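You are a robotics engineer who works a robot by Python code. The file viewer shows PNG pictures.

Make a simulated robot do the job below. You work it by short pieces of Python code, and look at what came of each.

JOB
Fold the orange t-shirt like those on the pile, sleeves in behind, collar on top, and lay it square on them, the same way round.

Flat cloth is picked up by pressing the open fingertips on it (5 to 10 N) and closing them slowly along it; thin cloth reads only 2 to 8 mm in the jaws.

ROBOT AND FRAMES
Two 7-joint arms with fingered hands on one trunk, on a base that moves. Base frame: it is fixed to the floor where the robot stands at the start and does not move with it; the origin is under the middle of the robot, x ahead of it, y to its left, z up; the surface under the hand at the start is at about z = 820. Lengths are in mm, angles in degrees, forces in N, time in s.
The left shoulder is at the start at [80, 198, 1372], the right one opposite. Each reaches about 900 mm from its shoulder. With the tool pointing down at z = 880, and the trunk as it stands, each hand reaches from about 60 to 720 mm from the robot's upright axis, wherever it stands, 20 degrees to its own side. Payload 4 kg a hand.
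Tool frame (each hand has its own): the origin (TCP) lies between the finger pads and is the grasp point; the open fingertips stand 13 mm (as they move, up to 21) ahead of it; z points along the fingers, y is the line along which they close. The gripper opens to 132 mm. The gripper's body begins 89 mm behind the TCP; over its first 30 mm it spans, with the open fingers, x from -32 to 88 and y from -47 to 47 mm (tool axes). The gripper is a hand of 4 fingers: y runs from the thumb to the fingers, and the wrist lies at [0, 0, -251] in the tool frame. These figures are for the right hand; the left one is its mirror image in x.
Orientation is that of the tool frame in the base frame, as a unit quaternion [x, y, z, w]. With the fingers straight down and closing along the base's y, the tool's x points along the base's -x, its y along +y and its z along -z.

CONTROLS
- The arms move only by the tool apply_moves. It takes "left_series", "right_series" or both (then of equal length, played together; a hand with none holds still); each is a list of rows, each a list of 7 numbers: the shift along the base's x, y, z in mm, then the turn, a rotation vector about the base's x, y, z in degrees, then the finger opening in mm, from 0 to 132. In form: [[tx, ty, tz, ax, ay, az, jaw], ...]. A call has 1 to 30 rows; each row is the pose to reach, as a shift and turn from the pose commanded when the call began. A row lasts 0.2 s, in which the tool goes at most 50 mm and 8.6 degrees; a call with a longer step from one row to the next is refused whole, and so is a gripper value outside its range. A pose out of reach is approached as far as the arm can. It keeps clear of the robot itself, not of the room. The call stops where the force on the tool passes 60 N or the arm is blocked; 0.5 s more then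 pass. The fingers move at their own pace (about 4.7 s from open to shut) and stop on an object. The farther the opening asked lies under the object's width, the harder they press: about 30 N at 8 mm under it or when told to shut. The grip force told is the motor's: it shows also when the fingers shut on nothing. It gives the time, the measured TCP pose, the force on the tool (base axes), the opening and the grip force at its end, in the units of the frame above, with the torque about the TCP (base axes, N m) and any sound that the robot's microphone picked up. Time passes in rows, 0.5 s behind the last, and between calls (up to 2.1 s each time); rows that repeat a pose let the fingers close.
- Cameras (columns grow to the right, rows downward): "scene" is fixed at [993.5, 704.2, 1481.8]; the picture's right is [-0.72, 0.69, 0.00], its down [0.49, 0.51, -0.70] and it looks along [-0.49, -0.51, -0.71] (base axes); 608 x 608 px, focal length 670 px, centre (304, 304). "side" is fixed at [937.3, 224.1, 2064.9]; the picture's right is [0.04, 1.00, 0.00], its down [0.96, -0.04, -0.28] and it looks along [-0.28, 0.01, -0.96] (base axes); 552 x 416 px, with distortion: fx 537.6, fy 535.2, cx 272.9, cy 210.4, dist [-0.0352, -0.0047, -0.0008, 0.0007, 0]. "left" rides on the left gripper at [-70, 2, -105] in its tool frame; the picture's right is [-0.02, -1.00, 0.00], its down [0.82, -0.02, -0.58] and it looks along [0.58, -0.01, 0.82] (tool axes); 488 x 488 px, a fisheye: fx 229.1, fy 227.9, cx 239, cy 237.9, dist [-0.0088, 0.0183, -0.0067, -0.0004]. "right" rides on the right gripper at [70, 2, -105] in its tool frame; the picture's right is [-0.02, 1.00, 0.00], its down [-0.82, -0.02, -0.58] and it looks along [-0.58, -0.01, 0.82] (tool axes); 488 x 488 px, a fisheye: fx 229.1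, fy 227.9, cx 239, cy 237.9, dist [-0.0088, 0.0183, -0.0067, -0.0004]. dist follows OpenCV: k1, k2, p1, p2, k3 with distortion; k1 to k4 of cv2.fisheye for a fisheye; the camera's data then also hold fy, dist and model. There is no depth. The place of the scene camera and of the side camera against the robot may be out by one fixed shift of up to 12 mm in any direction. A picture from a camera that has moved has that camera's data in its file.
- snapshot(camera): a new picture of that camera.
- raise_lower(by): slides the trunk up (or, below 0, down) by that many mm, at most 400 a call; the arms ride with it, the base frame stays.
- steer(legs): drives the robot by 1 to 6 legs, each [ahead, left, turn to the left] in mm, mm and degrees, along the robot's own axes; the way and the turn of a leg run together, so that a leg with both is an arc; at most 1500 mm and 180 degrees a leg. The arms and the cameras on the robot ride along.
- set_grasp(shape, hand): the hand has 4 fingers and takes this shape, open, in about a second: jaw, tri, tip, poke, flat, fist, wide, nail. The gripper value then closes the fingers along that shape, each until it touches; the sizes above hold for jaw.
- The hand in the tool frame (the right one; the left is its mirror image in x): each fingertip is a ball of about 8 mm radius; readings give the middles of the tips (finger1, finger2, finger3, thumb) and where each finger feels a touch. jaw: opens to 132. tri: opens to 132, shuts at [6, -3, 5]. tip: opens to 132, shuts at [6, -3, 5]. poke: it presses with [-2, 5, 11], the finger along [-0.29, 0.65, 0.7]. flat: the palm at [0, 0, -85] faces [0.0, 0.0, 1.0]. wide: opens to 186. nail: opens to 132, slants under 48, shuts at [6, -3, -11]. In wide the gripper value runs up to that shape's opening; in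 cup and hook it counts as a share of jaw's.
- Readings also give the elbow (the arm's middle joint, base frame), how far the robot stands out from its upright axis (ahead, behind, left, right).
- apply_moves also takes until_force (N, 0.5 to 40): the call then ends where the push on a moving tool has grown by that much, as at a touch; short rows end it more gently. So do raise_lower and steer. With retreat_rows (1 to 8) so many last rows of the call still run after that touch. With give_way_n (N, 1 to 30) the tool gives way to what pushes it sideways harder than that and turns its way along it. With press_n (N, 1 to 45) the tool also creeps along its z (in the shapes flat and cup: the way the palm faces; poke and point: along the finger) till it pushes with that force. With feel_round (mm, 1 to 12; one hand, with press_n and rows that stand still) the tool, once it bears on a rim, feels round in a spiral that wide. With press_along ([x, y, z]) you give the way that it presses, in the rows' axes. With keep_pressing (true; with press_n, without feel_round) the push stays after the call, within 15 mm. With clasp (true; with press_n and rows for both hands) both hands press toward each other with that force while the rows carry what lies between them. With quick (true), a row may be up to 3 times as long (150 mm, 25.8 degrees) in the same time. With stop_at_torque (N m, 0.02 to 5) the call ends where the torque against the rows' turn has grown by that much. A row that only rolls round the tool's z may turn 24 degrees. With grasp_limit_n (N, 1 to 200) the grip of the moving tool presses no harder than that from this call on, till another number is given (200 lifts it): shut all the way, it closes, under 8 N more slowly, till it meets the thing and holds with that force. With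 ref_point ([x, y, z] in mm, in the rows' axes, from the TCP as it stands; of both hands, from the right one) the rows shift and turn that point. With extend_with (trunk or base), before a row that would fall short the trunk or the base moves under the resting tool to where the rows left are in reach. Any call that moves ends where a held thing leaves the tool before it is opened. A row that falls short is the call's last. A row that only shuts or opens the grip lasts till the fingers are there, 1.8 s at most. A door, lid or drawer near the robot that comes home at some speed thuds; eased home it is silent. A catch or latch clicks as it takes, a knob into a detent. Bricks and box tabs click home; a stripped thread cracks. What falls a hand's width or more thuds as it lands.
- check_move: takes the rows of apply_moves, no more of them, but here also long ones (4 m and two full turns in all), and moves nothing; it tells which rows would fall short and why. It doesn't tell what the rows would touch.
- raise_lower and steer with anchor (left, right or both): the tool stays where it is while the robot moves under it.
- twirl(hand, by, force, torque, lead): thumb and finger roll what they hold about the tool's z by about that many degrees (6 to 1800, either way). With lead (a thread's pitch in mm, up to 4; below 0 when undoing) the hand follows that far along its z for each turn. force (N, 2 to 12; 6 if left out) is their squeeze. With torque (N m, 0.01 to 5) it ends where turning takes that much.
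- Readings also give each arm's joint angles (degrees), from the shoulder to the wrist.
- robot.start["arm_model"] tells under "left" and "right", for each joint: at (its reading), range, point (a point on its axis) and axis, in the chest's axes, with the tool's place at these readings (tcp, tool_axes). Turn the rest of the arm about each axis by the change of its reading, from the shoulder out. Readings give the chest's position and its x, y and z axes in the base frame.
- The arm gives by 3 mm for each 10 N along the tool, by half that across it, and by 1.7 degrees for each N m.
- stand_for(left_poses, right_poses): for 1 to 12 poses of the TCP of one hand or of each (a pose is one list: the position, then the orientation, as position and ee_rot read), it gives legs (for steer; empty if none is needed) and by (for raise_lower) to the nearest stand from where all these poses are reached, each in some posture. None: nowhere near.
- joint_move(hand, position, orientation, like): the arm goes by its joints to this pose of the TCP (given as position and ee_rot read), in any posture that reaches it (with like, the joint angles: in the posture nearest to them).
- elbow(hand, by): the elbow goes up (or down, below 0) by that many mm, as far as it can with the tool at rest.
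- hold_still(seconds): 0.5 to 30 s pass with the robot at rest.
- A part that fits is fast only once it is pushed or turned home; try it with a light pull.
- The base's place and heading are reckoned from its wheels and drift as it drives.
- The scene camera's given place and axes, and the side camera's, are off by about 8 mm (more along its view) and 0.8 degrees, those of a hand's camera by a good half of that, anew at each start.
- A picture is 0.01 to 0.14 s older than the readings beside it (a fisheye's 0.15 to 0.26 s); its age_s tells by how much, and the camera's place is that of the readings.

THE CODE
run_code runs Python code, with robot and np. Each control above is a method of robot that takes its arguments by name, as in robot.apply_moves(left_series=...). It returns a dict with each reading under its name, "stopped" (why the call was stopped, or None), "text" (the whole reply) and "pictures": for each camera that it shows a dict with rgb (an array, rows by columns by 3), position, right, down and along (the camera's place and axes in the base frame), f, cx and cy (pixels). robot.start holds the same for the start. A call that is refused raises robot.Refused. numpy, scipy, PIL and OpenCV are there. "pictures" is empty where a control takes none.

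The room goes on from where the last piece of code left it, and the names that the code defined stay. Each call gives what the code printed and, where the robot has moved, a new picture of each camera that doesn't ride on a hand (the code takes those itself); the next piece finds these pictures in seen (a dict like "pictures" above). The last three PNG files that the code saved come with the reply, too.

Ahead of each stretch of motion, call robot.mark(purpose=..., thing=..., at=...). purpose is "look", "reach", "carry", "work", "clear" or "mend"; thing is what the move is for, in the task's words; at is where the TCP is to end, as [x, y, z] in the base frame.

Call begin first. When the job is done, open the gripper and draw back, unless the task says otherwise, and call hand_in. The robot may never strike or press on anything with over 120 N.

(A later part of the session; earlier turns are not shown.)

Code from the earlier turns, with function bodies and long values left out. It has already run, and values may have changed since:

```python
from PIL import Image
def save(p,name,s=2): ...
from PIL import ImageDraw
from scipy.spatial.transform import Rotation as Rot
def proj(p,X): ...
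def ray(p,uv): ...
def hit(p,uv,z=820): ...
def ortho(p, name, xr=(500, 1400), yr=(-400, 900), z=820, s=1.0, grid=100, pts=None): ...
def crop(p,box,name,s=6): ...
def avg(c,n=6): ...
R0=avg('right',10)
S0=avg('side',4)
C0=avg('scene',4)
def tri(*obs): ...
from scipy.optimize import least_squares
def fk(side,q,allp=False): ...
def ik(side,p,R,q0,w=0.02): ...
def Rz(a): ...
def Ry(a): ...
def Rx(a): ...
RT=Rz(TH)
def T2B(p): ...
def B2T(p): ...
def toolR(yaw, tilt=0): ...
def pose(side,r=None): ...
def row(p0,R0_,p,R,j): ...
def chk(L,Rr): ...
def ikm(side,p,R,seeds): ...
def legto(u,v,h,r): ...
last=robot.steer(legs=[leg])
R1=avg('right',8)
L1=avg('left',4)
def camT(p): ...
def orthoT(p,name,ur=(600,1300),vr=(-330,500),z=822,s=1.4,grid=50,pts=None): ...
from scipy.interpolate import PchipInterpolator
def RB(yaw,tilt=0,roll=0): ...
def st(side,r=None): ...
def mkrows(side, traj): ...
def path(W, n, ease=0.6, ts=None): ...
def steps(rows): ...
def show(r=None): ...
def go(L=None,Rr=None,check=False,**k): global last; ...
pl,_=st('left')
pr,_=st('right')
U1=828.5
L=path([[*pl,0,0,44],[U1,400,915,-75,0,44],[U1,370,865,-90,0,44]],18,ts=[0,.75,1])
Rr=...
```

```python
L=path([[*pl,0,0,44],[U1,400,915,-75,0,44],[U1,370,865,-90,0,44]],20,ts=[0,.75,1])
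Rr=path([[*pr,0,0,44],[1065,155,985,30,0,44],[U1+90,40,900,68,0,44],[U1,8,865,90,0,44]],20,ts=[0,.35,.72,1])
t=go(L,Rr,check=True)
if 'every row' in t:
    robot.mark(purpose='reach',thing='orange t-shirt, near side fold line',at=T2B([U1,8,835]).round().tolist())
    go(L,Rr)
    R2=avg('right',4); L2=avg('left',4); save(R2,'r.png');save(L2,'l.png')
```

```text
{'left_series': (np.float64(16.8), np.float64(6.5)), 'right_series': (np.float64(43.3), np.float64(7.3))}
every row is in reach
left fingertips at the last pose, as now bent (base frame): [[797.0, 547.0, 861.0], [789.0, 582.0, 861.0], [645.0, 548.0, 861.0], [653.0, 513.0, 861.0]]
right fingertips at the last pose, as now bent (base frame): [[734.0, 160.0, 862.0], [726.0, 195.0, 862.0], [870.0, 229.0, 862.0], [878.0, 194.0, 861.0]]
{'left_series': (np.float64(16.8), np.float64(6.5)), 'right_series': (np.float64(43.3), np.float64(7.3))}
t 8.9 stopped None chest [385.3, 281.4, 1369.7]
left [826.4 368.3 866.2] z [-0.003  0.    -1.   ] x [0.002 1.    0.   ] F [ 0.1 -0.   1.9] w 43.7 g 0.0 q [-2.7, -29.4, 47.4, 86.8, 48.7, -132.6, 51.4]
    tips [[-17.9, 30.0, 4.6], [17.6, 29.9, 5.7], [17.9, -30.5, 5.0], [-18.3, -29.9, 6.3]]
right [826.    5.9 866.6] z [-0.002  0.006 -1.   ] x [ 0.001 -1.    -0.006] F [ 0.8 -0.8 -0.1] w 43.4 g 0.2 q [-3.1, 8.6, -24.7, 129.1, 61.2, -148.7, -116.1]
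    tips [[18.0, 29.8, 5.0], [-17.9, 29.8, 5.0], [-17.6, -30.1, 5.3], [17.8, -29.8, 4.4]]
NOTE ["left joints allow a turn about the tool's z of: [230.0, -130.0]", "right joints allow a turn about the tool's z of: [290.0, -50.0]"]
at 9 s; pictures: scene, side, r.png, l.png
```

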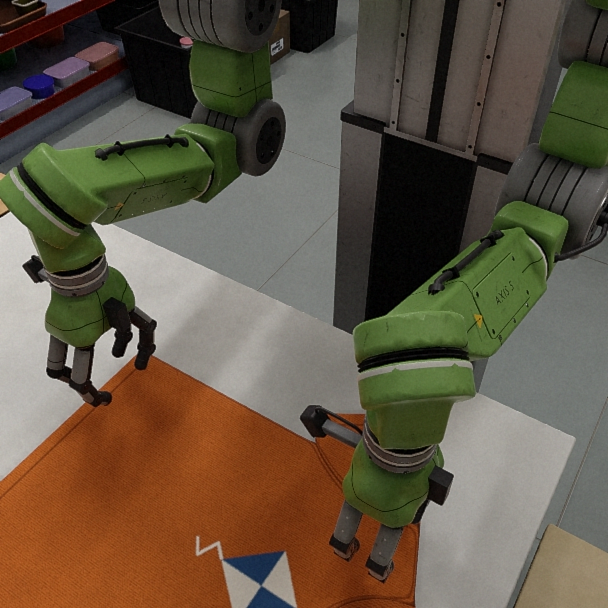

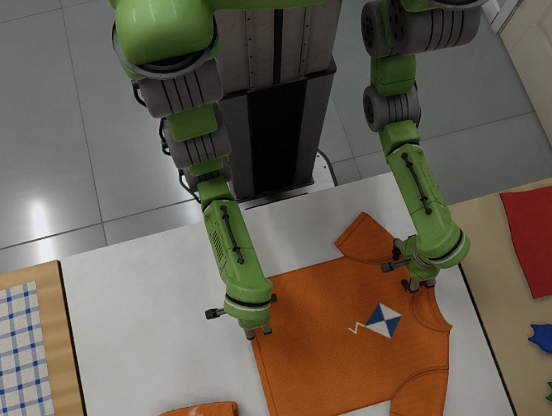

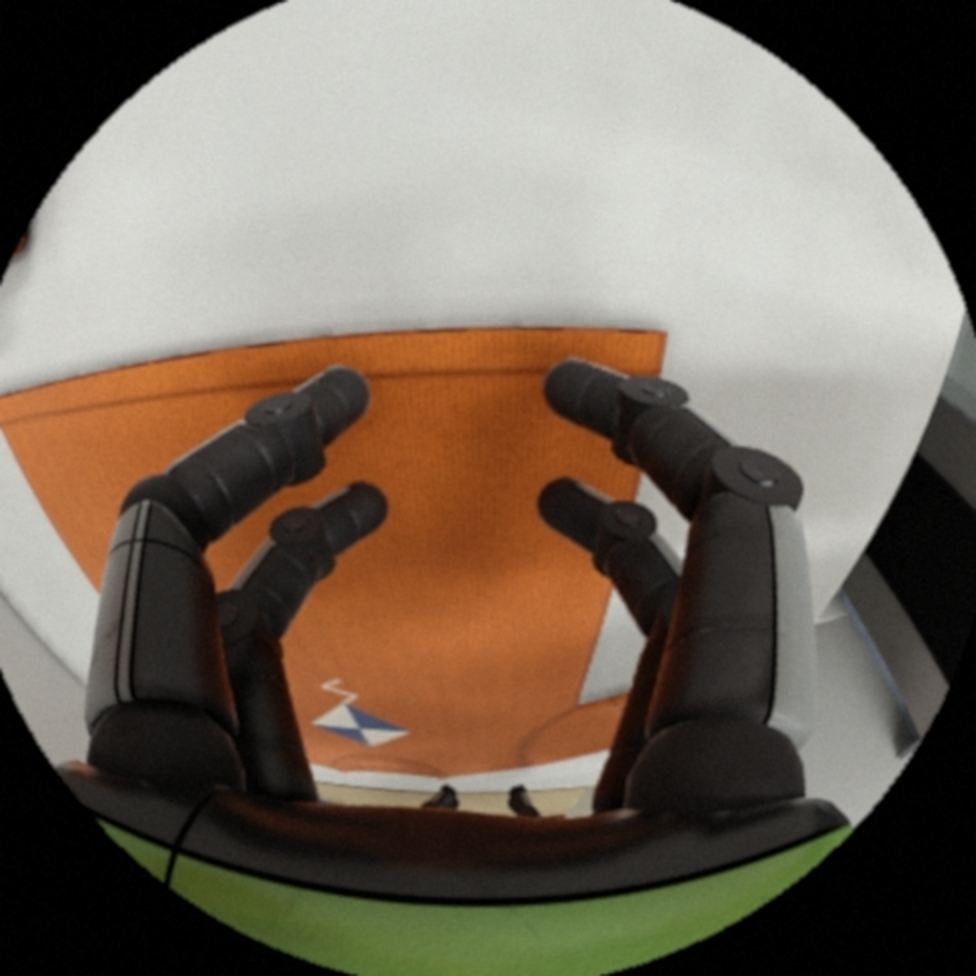

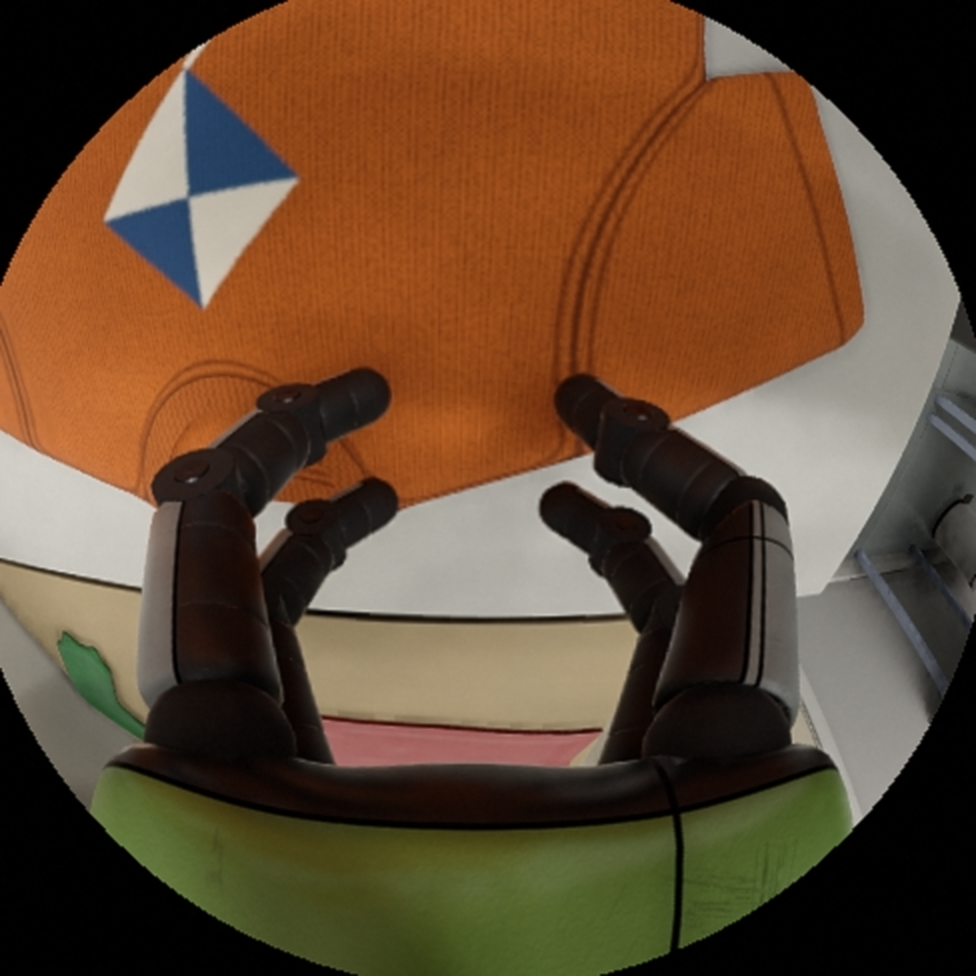

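```python
def tipsW(side,r):
    p,R=pose(side,r); return np.array(r[side+'_fingertips'])@R.T+p
def overlay(p,X,name,box,s=5,rad=8):
    im=Image.fromarray(p['rgb']).crop(box); im=im.resize((im.width*s,im.height*s),Image.BICUBIC)
    im=Image.fromarray((255*(np.asarray(im)/255.)**0.6).astype(np.uint8)); D=ImageDraw.Draw(im)
    for x in X:
        d=x-p['position']; d/=np.linalg.norm(d); e1=np.cross(d,[0,0,1.]); e1/=np.linalg.norm(e1); e2=np.cross(d,e1)
        a=np.linspace(0,2*np.pi,40); c=proj(p,x+rad*(np.outer(np.cos(a),e1)+np.outer(np.sin(a),e2)))
        D.line([((u+.5-box[0])*s,(v+.5-box[1])*s) for u,v in c],fill=(0,255,0))
    if name: im.save(name)
    return im
st2=last
a=overlay(R2,tipsW('right',last),None,(120,160,340,290));b=overlay(L2,tipsW('left',last),None,(120,160,340,290))
I=Image.new('RGB',(a.width,a.height*2));I.paste(a,(0,0));I.paste(b,(0,a.height));I.save('a.png')
orthoT(R2,'b.png',ur=(680,1120),vr=(-80,460),s=2,pts=B2T(tipsW('right',last)));orthoT(L2,'c.png',ur=(640,1120),vr=(180,500),s=2,pts=B2T(tipsW('left',last)));
print(last['robot x, y, heading'],last['chest axes'])
```

```text
[382.0, 282.7, 12.9] [[0.9742, 0.2256, -0.0012], [-0.2256, 0.9742, 0.0], [0.0012, 0.0003, 1.0]]
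at 9 s; pictures: a.png, b.png, c.png
```

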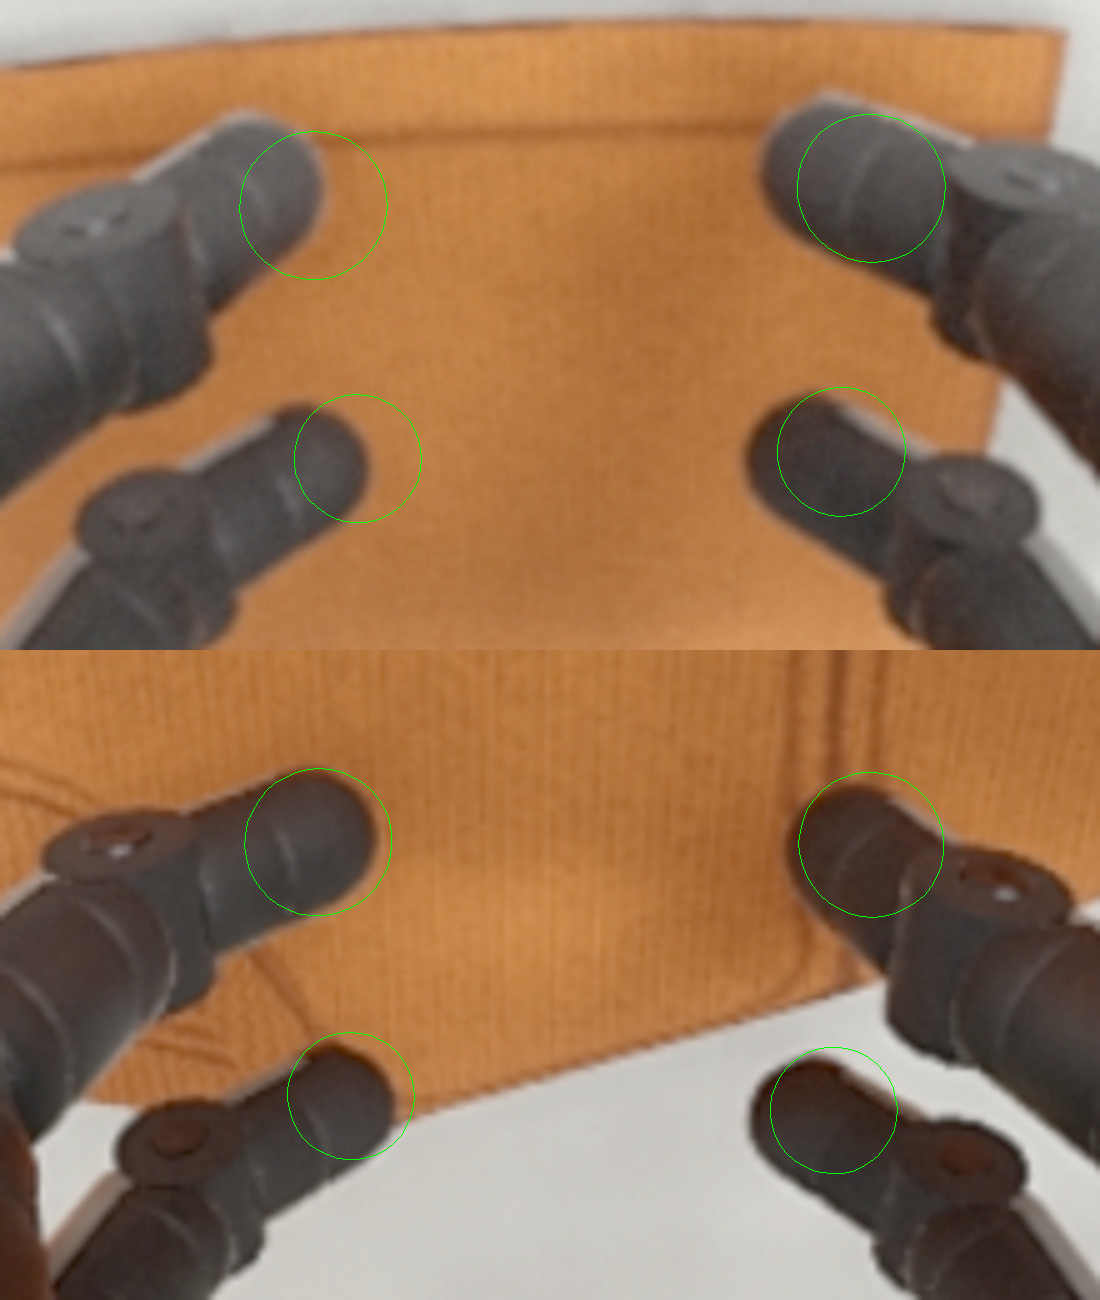

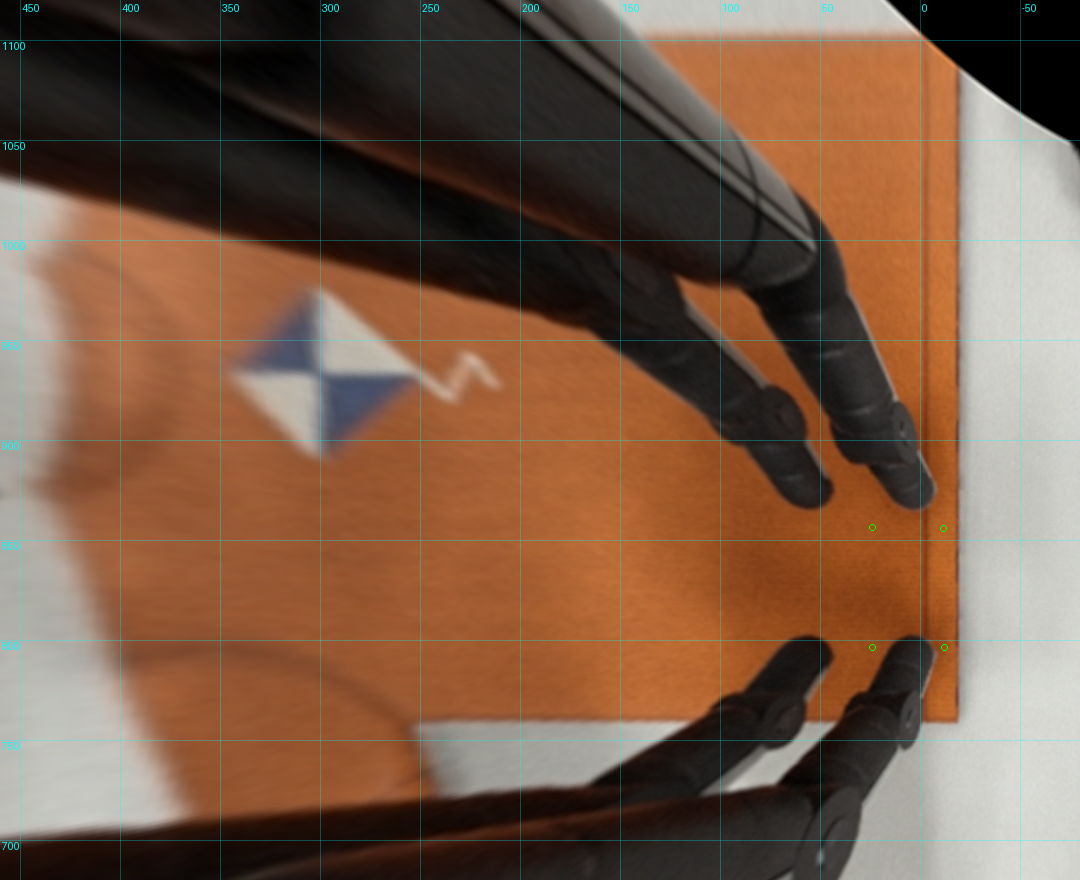

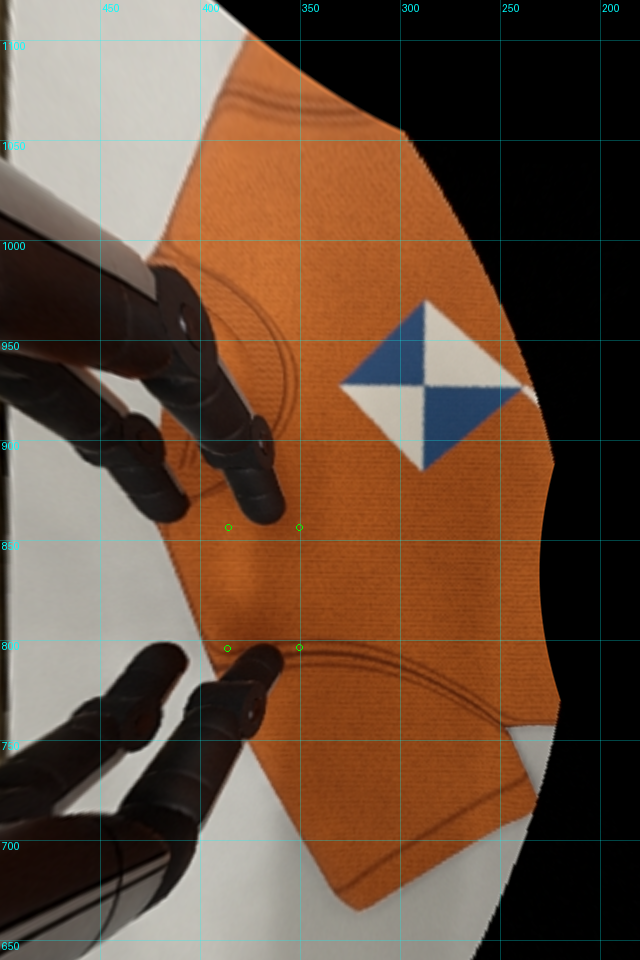

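```python
def o2px(p,x,y,s,u1,v1,z=822): return proj(p,T2B([u1-y/s,v1-x/s,z]))
OBS=[]
def addo(cam,p,s,u1,v1,d,sig=0.7):
    for k,(x,y) in d.items(): OBS.append((cam,p,k,o2px(p,x,y,s,u1,v1),sig))
addo('right',R1,1.4,1300,500,dict(kc=(302,537),kt=(242,538),kb=(372,538),kf=(302,476),kn=(302,597),cf=(97,459),cn=(97,612),af=(363,301),hf=(737,302)))
addo('left',L1,1.4,1300,500,dict(kc=(293,534),kt=(234,533),kf=(293,476),kn=(291,592),cf=(89,457),cn=(88,607),an=(348,768),sn=(374,822),hn=(716,769)))
addo('side',S0,1.4,1300,500,dict(kc=(314,514),kt=(256,516),kb=(381,514),kf=(314,456),kn=(314,573),cf=(111,438),cn=(111,591),an=(375,750),af=(373,281),hn=(744,748),sn=(396,799)),0.5)
addo('right',R2,2,1120,460,dict(hn=(958,722),an=(415,723),kc=(321,374),kf=(318,288),kn=(321,460)))
addo('left',L2,2,1120,500,dict(kc=(425,385),kt=(339,384),kb=(523,386),kf=(426,300),kn=(423,471),an=(508,727),sn=(538,803)))
for k,uv in dict(kc=(260.5,585),hn=(145,350.5),an=(316,442),sn=(320,414),kb=(222.5,558),kn=(286,551)).items(): OBS.append(('scene',C0,k,np.array(uv,float),1.0))
FIX=[]
for cam,p,side,L_ in (('right',R2,'right',[(258,180),(826,163),(310,462),(805,455)]),('left',L2,'left',[(312,188),(852,202),(337,455),(808,465)])):
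    X=tipsW(side,st2); pr_=proj(p,X)
    for x,y in L_:
        uv=np.array([120+x/5-.5,160+y/5-.5]); FIX.append((cam,p,X[np.argmin(np.linalg.norm(pr_-uv,axis=1))],uv,1.8))
CAMS=['left','right','side','scene']
def corr(p,c):
    M=np.stack([p['right'],p['down'],p['along']],1); q=dict(p); q['position']=np.asarray(p['position'])+M@c[:3]
    M2=M@Rot.from_rotvec(np.radians(c[3:])).as_matrix(); q['right'],q['down'],q['along']=M2.T; return q
def BA(zt=820,zs=4):
    names=sorted({o[2] for o in OBS}); x0=np.r_[np.zeros(24),zt,np.concatenate([hit(*[(o[1],o[3]) for o in OBS if o[2]==n][0])[0,:2] for n in names])]
    def f(x):
        C={c:x[6*i:6*i+6] for i,c in enumerate(CAMS)}; r=[]
        for cam,p,k,uv,sg in OBS:
            i=25+2*names.index(k); r+=list((proj(corr(p,C[cam]),[x[i],x[i+1],x[24]])-uv)/sg)
        for cam,p,X,uv,sg in FIX: r+=list((proj(corr(p,C[cam]),X)-uv)/sg)
        for c in CAMS: r+=list(C[c]/([3,3,3,.4,.4,.4] if c in('left','right') else [14,14,14,.7,.7,.7]))
        return np.r_[r,(x[24]-zt)/zs]
    s=least_squares(f,x0,loss='soft_l1'); x=s.x
    print('rms',np.sqrt(np.mean(s.fun**2)).round(2),'z',x[24].round(1))
    C={c:x[6*i:6*i+6] for i,c in enumerate(CAMS)}
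    for c in CAMS: print(c,C[c].round(2))
    PT={n:B2T([x[25+2*i],x[26+2*i],x[24]]).round(1) for i,n in enumerate(names)}; print(PT)
    return C,PT
CC,PT=BA()
```

```text
rms 0.55 z 825.2
left [ 0.8   0.33 -0.06  0.3   0.75 -0.14]
right [ 4.61  0.69  4.87 -0.16  0.2   0.05]
side [ 2.84 -3.83  4.18  0.39  0.35 -0.05]
scene [ 1.221e+01  1.050e+00 -6.730e+00  1.500e-01 -1.000e-02  1.900e-01]
{'af': array([1088.7,  246.2,  825.2]), 'an': array([755.6, 245.5, 825.2]), 'cf': array([976.7, 433.7, 825.2]), 'cn': array([868.9, 433.7, 825.2]), 'hf': array([1088. ,  -16.2,  825.2]), 'hn': array([756.8, -17.1, 825.2]), 'kb': array([922.9, 240.2, 825.2]), 'kc': array([923. , 288.2, 825.2]), 'kf': array([964.1, 288.3, 825.2]), 'kn': array([881.2, 288.8, 825.2]), 'kt': array([922.6, 330.1, 825.2]), 'sn': array([718.4, 230. , 825.2])}
at 9 s; pictures: none, as the robot has not moved
```

```python
def cc(p,cam): return corr(p,CC[cam])
def shot(cam,n=3): return cc(avg(cam,n),cam)
U1=833.8
pl,_=st('left'); pr,_=st('right')
go(path([[*pl,-90,0,44],[U1,368,847,-90,0,44]],3),path([[*pr,90,0,44],[U1,12,847,90,0,44]],3))
still=lambda j,n:[[0,0,0,0,0,0,j]]*n
last=robot.apply_moves(left_series=still(44,7),right_series=still(44,7),press_n=7); show(); print(last['text'])
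```

```text
{'left_series': (np.float64(8.9), np.float64(0.2)), 'right_series': (np.float64(9.5), np.float64(0.4))}
t 9.9 stopped None chest [385.7, 281.5, 1369.7]
left [833.8 368.7 847.2] z [-0.004  0.002 -1.   ] x [0.002 1.    0.002] F [ 0.5 -0.7  1.7] w 43.7 g 0.2 q [-2.5, -26.7, 44.1, 84.8, 45.8, -128.1, 48.4]
    tips [[-17.9, 30.0, 4.6], [17.6, 29.9, 5.7], [17.9, -30.5, 5.0], [-18.3, -29.9, 6.3]]
right [833.4  12.1 846.6] z [-0.    -0.003 -1.   ] x [ 0.001 -1.     0.003] F [0.8 0.1 0.2] w 43.4 g 0.1 q [-4.6, 8.6, -23.9, 124.6, 54.1, -140.3, -121.4]
    tips [[18.0, 29.8, 5.0], [-17.9, 29.8, 5.0], [-17.6, -30.1, 5.3], [17.8, -29.8, 4.4]]
NOTE ["left joints allow a turn about the tool's z of: [220.0, -130.0]", "right joints allow a turn about the tool's z of: [290.0, -50.0]"]
t 11.8 stopped None chest [384.3, 281.5, 1369.8]
left [833.6 368.5 838.1] z [-0.003  0.    -1.   ] x [0.002 1.    0.   ] F [-0.6 -1.   0.5] w 43.7 g 0.0 q [-2.6, -25.9, 42.5, 84.1, 44.3, -125.8, 47.0]
    tips [[-17.9, 30.0, 4.6], [17.6, 29.9, 5.7], [17.9, -30.5, 5.0], [-18.3, -29.9, 6.3]]
right [833.5  12.2 835.8] z [ 0.003 -0.    -1.   ] x [ 0.001 -1.     0.   ] F [-0.2  0.4  9.1] w 44.0 g 0.2 q [-4.4, 8.2, -23.8, 122.6, 51.2, -136.2, -124.5]
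    tips [[18.0, 29.8, 5.0], [-17.9, 29.8, 5.0], [-17.6, -30.1, 5.3], [17.8, -29.8, 4.4]]
time_s: 11.8
left_position: [727.4, 549.1, 838.1]
left_ee_rot: [0.622, 0.783, -0.001, -0.001]
left_contact_force: [-0.4, -1.1, 0.5]
left_mean force: [0.32, -0.23, 1.24]
left_ft_torque: [0.25, -0.07, 0.03]
left_gripper_width: 43.7
left_gripper_force: 0.0
left_shape: jaw
left_fingertips: [[-17.9, 30.0, 4.6], [17.6, 29.9, 5.7], [17.9, -30.5, 5.0], [-18.3, -29.9, 6.3]]
left_joint angles: [-2.6, -25.9, 42.5, 84.1, 44.3, -125.8, 47.0]
left_elbow: [426.0, 493.0, 1068.0]
right_position: [808.7, 202.2, 835.8]
right_ee_rot: [0.784, -0.621, 0.001, -0.001]
right_contact_force: [-0.3, 0.3, 9.1]
right_mean force: [0.19, 0.63, 3.3]
right_ft_torque: [-0.18, 0.17, 0.08]
right_gripper_width: 44.0
right_gripper_force: 0.2
right_shape: jaw
right_fingertips: [[18.0, 29.8, 5.0], [-17.9, 29.8, 5.0], [-17.6, -30.1, 5.3], [17.8, -29.8, 4.4]]
right_joint angles: [-4.4, 8.2, -23.8, 122.6, 51.2, -136.2, -124.5]
right_elbow: [519.0, 111.0, 1032.0]
left joints allow a turn about the tool's z of: [220.0, -130.0]
right joints allow a turn about the tool's z of: [290.0, -40.0]
trunk travel left (down, up): [-779.0, 61.0]
robot x, y, heading: [382.0, 282.7, 12.9]
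stands out: [460.0, 280.0, 280.0, 280.0]
chest position: [384.3, 281.5, 1369.8]
chest axes: [[0.9742, 0.2256, -0.0005], [-0.2256, 0.9742, -0.0003], [0.0004, 0.0004, 1.0]]
at 12 s; pictures: scene, side
```

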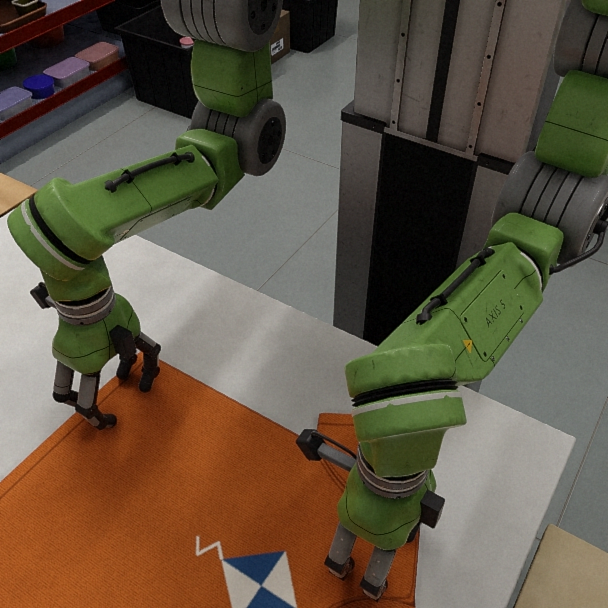

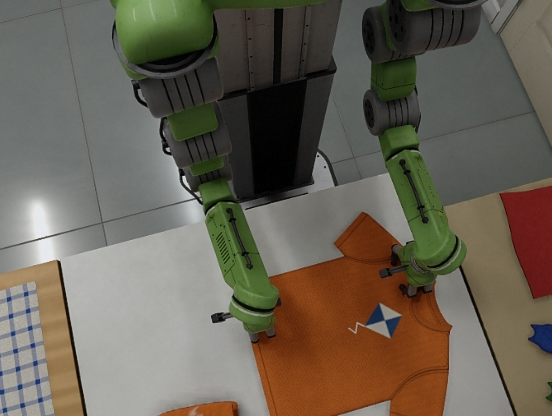

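```python
def closing(j0,pre,n=10,post=3): return still(j0,pre)+[[0,0,0,0,0,0,round(j0*(1-(i+1)/n),1)] for i in range(n)]+still(0,post)
robot.mark(purpose='work',thing='orange t-shirt, pinch the near side fold line',at=T2B([U1,12,836]).round().tolist())
last=robot.apply_moves(left_series=closing(44,5),right_series=closing(44,1,10,7),press_n=7); show(); print([l for l in last['text'].split('\n') if 'touch' in l or 'mean' in l])
R3=shot('right'); L3=shot('left'); save(R3,'r.png');save(L3,'l.png')
```

```text
t 21.1 stopped None chest [384.2, 281.1, 1369.7]
left [833.7 368.3 833.2] z [ 0.006 -0.001 -1.   ] x [-0.002  1.    -0.001] F [-0.4  0.9  7.1] w 12.3 g 30.0 q [-2.5, -25.9, 41.8, 84.2, 43.3, -123.9, 45.9]
    tips [[-18.3, 8.3, 2.8], [18.1, 8.8, 2.4], [18.0, -8.0, 2.4], [-18.7, -9.3, 1.7]]
right [833.4  12.1 833.8] z [ 0.006 -0.001 -1.   ] x [ 0.001 -1.     0.001] F [1.5 0.9 7.1] w 8.7 g 30.0 q [-4.6, 7.9, -23.5, 122.3, 50.4, -135.3, -125.1]
    tips [[18.2, 8.5, 3.1], [-17.7, 8.5, 2.7], [-18.5, -7.6, 3.0], [18.4, -8.8, 3.3]]
['left_mean force: [-0.5, 0.22, 6.59]', 'right_mean force: [0.27, 0.49, 6.8]']
at 22 s; pictures: scene, side, r.png, l.png
```

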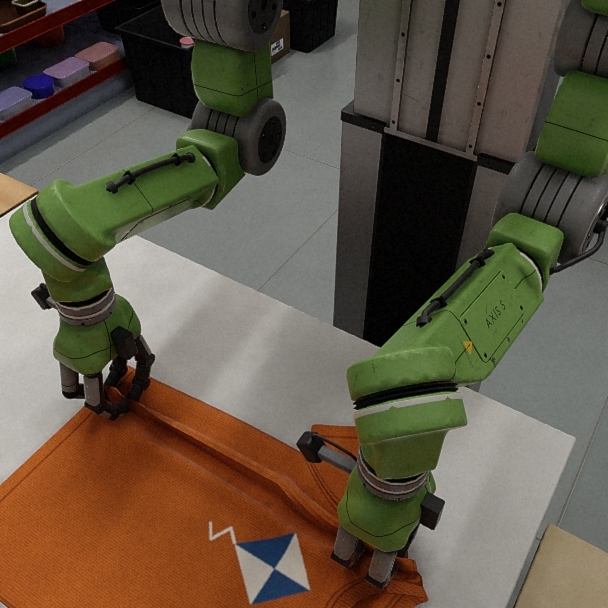

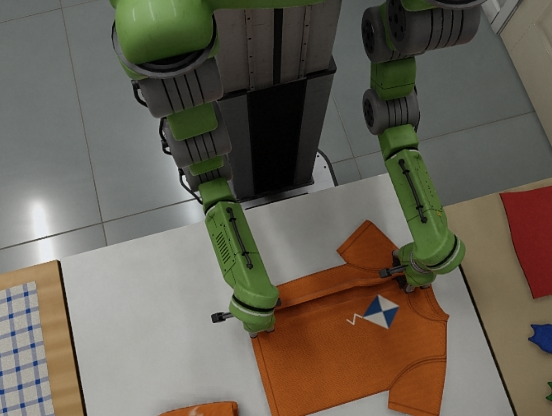

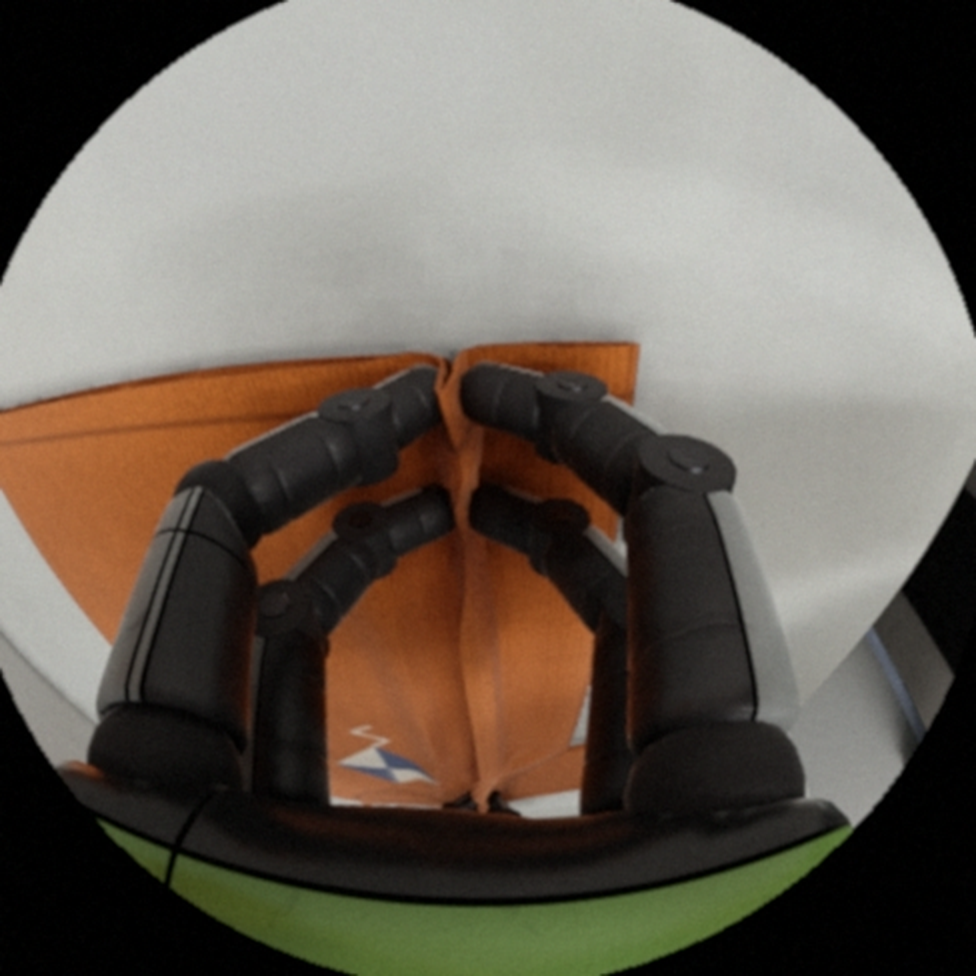

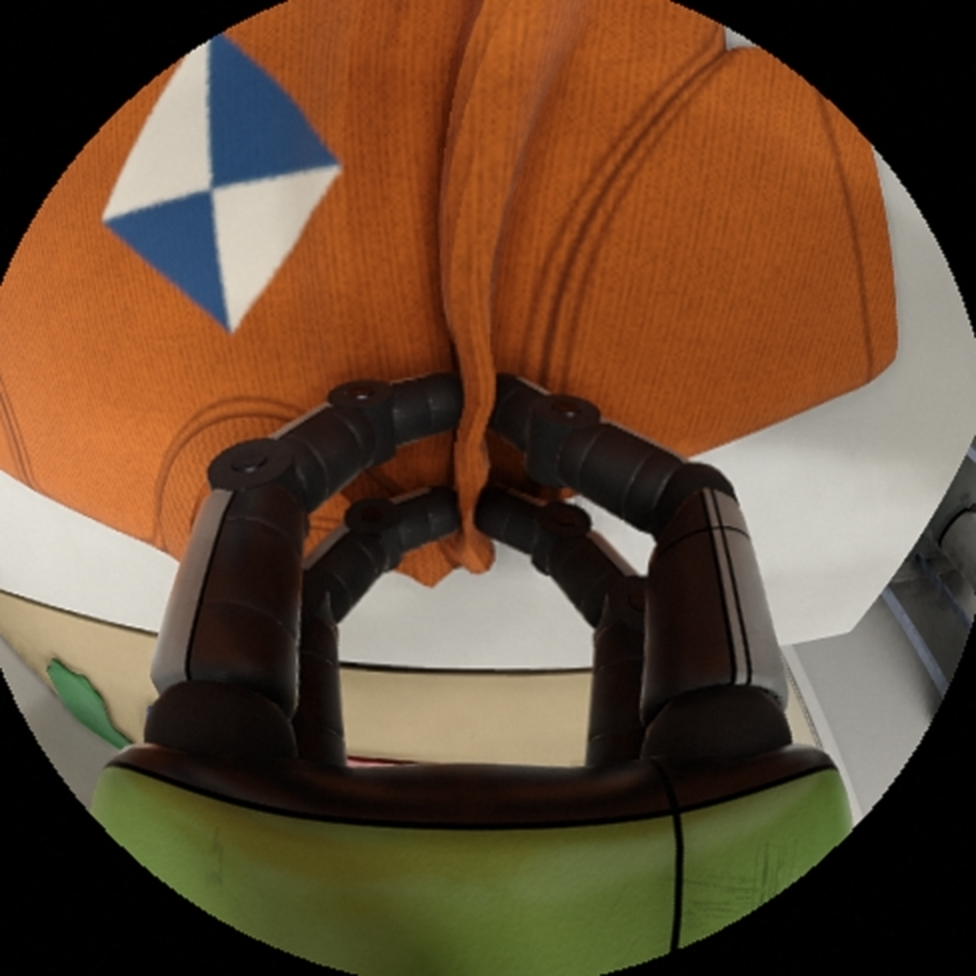

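```python
pl,_=st('left'); pr,_=st('right')
def both(W,n,vl,vr,yl=-90,yr=90,**k):
    # W: u,z,tilt,jaw
    pl,Rl=st('left'); pr,Rr_=st('right')
    tl=lambda R:np.degrees(np.arctan2((RT.T@R)[0,2],-(RT.T@R)[2,2]))
    d=np.linalg.norm(np.diff(np.array([[pl[0],pl[2]]]+[w[:2] for w in W]),axis=0),axis=1)+1e-3; ts=k.pop('ts',np.r_[0,np.cumsum(d)]/d.sum())
    dl,dr=k.pop('du',(0,0)); j0=k.pop('j0',W[0][3])
    return (path([[*pl,yl,tl(Rl),j0]]+[[u+dl,vl,z,yl,t,j] for u,z,t,j in W],n,ts=ts,**k),
            path([[*pr,yr,tl(Rr_),j0]]+[[u+dr,vr,z,yr,t,j] for u,z,t,j in W],n,ts=ts,**k))
L,Rr=both([(846,875,2,0),(895,945,10,0),(960,1000,18,0)],14,369.5,11)
t=go(L,Rr,check=True)
if 'every row' in t:
    robot.mark(purpose='work',thing='orange t-shirt, fold near side in behind',at=T2B([960,11,1000]).round().tolist())
    go(L,Rr)
    R4=shot('right'); L4=shot('left'); save(R4,'r.png');save(L4,'l.png')
```

```text
{'left_series': (np.float64(20.9), np.float64(2.2)), 'right_series': (np.float64(20.9), np.float64(2.2))}
every row is in reach
left fingertips at the last pose, as now bent (base frame): [[863.0, 563.0, 999.0], [855.0, 598.0, 999.0], [840.0, 595.0, 994.0], [848.0, 559.0, 994.0]]
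right fingertips at the last pose, as now bent (base frame): [[930.0, 211.0, 992.0], [921.0, 246.0, 992.0], [936.0, 249.0, 997.0], [944.0, 214.0, 997.0]]
{'left_series': (np.float64(20.9), np.float64(2.2)), 'right_series': (np.float64(20.9), np.float64(2.2))}
t 25.7 stopped None chest [386.8, 281.7, 1369.7]
left [960.3 369.3 997.9] z [ 0.305 -0.    -0.952] x [ 0.001  1.    -0.   ] F [-2.8  0.2 -0.7] w 11.8 g 30.5 q [-2.0, -17.1, 57.2, 82.6, 47.9, -132.4, 50.4]
    tips [[-18.3, 8.3, 2.8], [18.1, 8.8, 2.4], [18.0, -8.0, 2.4], [-18.7, -9.3, 1.7]]
right [960.8  11.  996.6] z [ 0.302 -0.003 -0.953] x [-0.001 -1.     0.002] F [ 1.1 -0.1 -2.6] w 8.7 g 30.3 q [-3.8, 22.9, -16.3, 127.2, 66.4, -156.9, -109.3]
    tips [[18.2, 8.5, 3.1], [-17.7, 8.5, 2.7], [-18.5, -7.6, 3.0], [18.4, -8.8, 3.3]]
NOTE ["left joints allow a turn about the tool's z of: [240.0, -130.0]", "right joints allow a turn about the tool's z of: [290.0, -60.0]"]
at 26 s; pictures: scene, side, r.png, l.png
```

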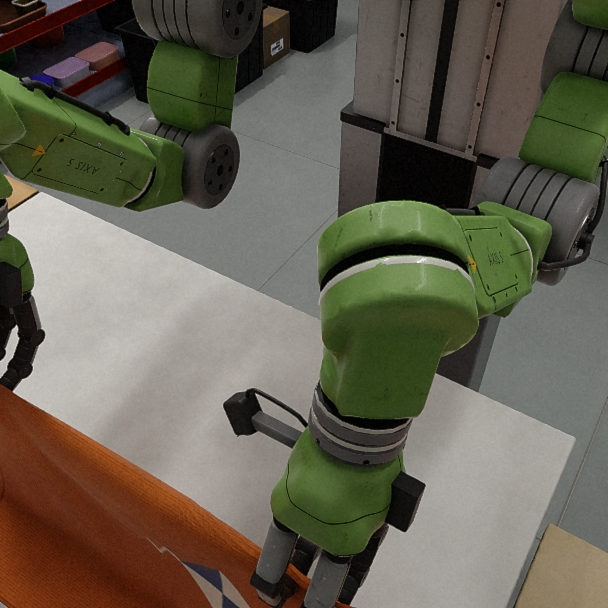

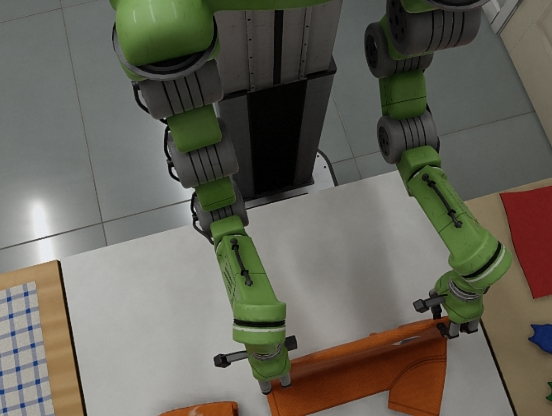

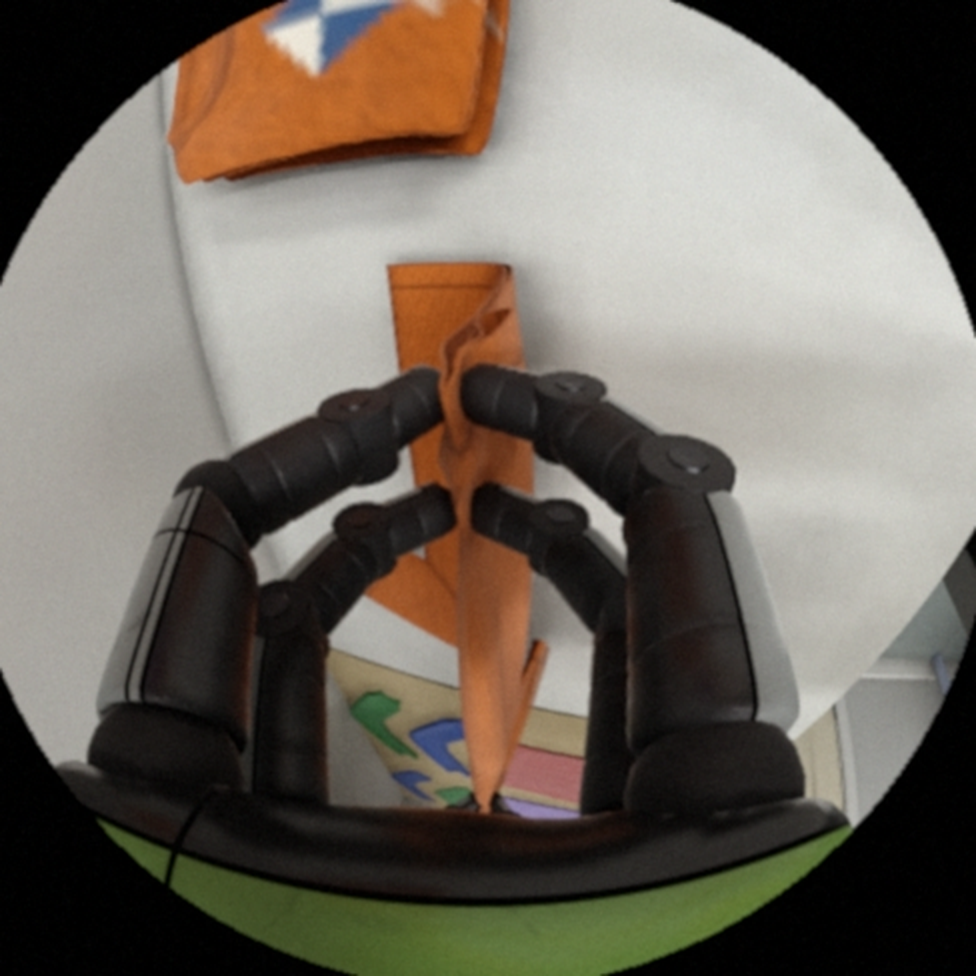

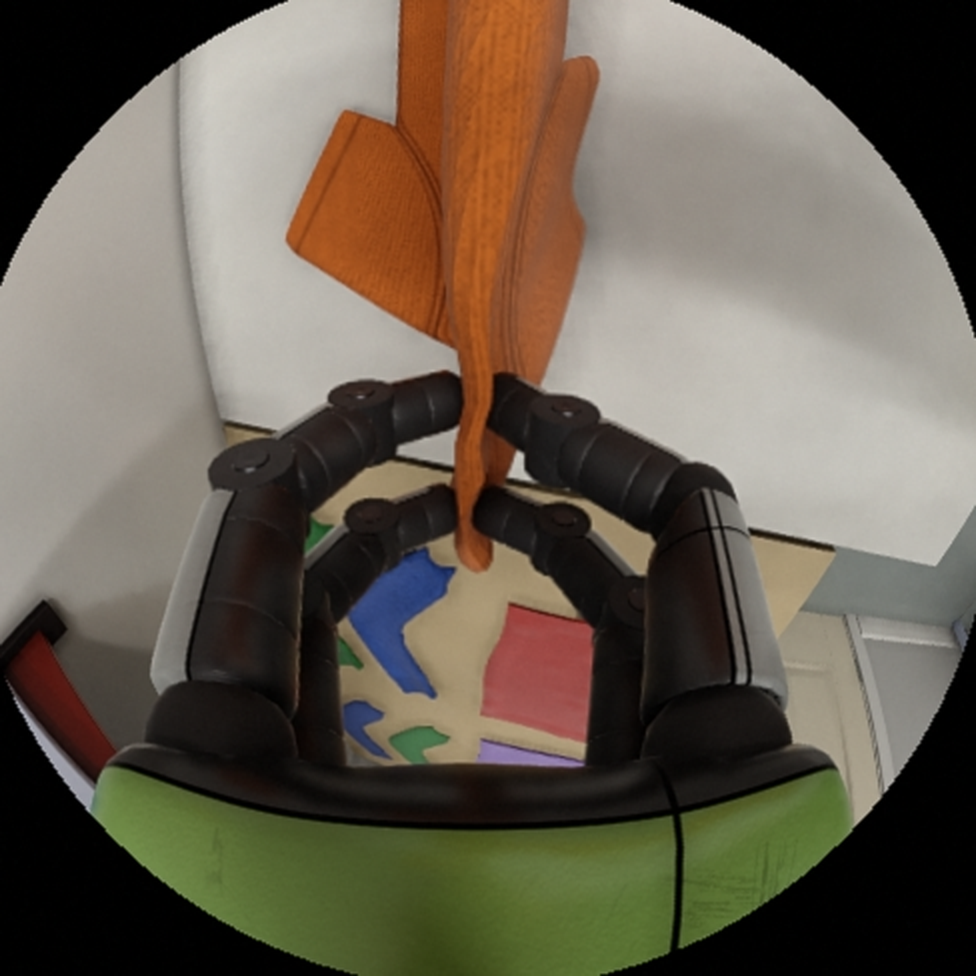

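```python
def toolpt(p,side,uv,x):
    P_,R=pose(side); o=R.T@(p['position']-P_); d=R.T@ray(p,uv)[0]; return (o+d*(x-o[0])/d[0]).round(1)
for uv in [(358,395),(252,462),(567,410),(705,495)]: print('L',toolpt(L4,'left',np.array(uv)/2,-27))
for uv in [(352,405),(215,490),(570,386),(686,460)]: print('R',toolpt(R4,'right',np.array(uv)/2,27))
orthoT(R4,'a.png',ur=(940,1280),vr=(-330,-40),z=880,s=3,grid=20);
R1c=cc(R1,'right')
print(B2T(tri((R4,(322/2,10/2)),(R1c,(5+328/8-.5,100+497/8-.5)))[0]),B2T(tri((R4,(318/2,78/2)),(R1c,(5+425/8-.5,100+485/8-.5)))[0]))
```

```text
L [-27.   25.  -13.9]
L [-27.   39.3 -41.8]
L [-27.  -20.8 -19.2]
L [-27.  -40.6 -48.9]
R [ 27.  -18.1 -20.8]
R [ 27.  -35.8 -48.6]
R [ 27.   26.2 -14.7]
R [ 27.   40.9 -43.2]
[1073.29356172 -175.01151494  870.6       ] [1075.54758633 -131.68139409  875.1       ]
at 26 s; pictures: a.png
```

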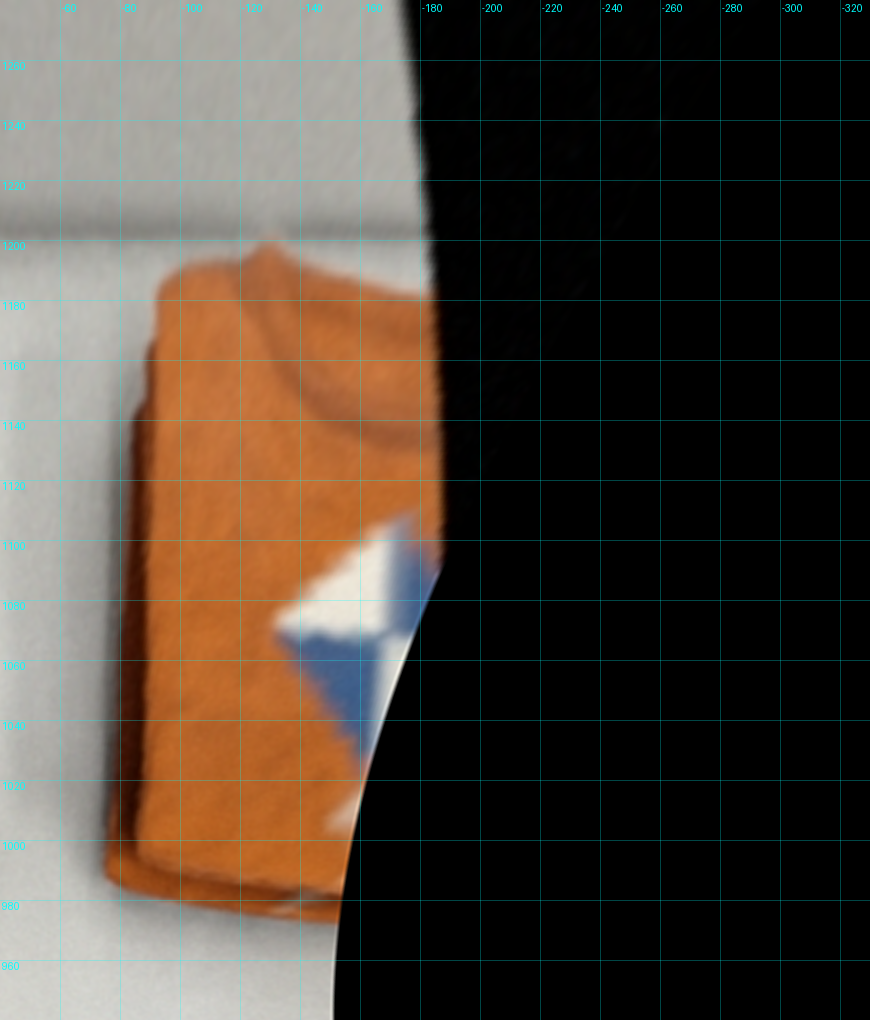

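```python
L,Rr=both([(940,975,20,0),(880,917,27,0),(825,870,33,0),(785,849,35,0)],16,369.5,11)
t=go(L,Rr,check=True)
if 'every row' in t:
    robot.mark(purpose='work',thing='orange t-shirt, fold near side in behind',at=T2B([785,11,849]).round().tolist())
    go(L,Rr)
    R5=shot('right'); L5=shot('left'); save(R5,'r.png');save(L5,'l.png')
```

```text
{'left_series': (np.float64(19.5), np.float64(1.7)), 'right_series': (np.float64(19.5), np.float64(1.7))}
every row is in reach
left fingertips at the last pose, as now bent (base frame): [[692.0, 523.0, 852.0], [684.0, 559.0, 853.0], [671.0, 555.0, 843.0], [679.0, 519.0, 843.0]]
right fingertips at the last pose, as now bent (base frame): [[760.0, 171.0, 842.0], [752.0, 206.0, 843.0], [765.0, 209.0, 852.0], [773.0, 174.0, 852.0]]
{'left_series': (np.float64(19.5), np.float64(1.7)), 'right_series': (np.float64(19.5), np.float64(1.7))}
t 30.8 stopped None chest [383.3, 280.9, 1369.7]
left [785.  369.6 848.8] z [ 0.579 -0.003 -0.815] x [-0.001  1.    -0.004] F [-1.4 -1.5  1.7] w 11.5 g 29.7 q [-5.9, -52.5, 24.3, 115.9, 12.5, -61.6, 24.1]
    tips [[-18.3, 8.3, 2.8], [17.5, 9.2, 2.6], [18.0, -8.0, 2.4], [-18.7, -9.3, 1.7]]
right [783.5  11.1 849.6] z [ 0.574 -0.004 -0.819] x [-0.004 -1.     0.002] F [ 2.8 -1.9 -1. ] w 8.7 g 30.1 q [-11.2, -26.8, -23.0, 141.3, 10.6, -67.2, -148.2]
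    tips [[18.3, 6.1, 3.3], [-17.7, 8.5, 2.7], [-18.5, -7.6, 3.0], [18.4, -8.8, 3.3]]
NOTE ["left joints allow a turn about the tool's z of: [190.0, -150.0]", "right joints allow a turn about the tool's z of: [320.0, -20.0]"]
at 31 s; pictures: scene, side, r.png, l.png
```

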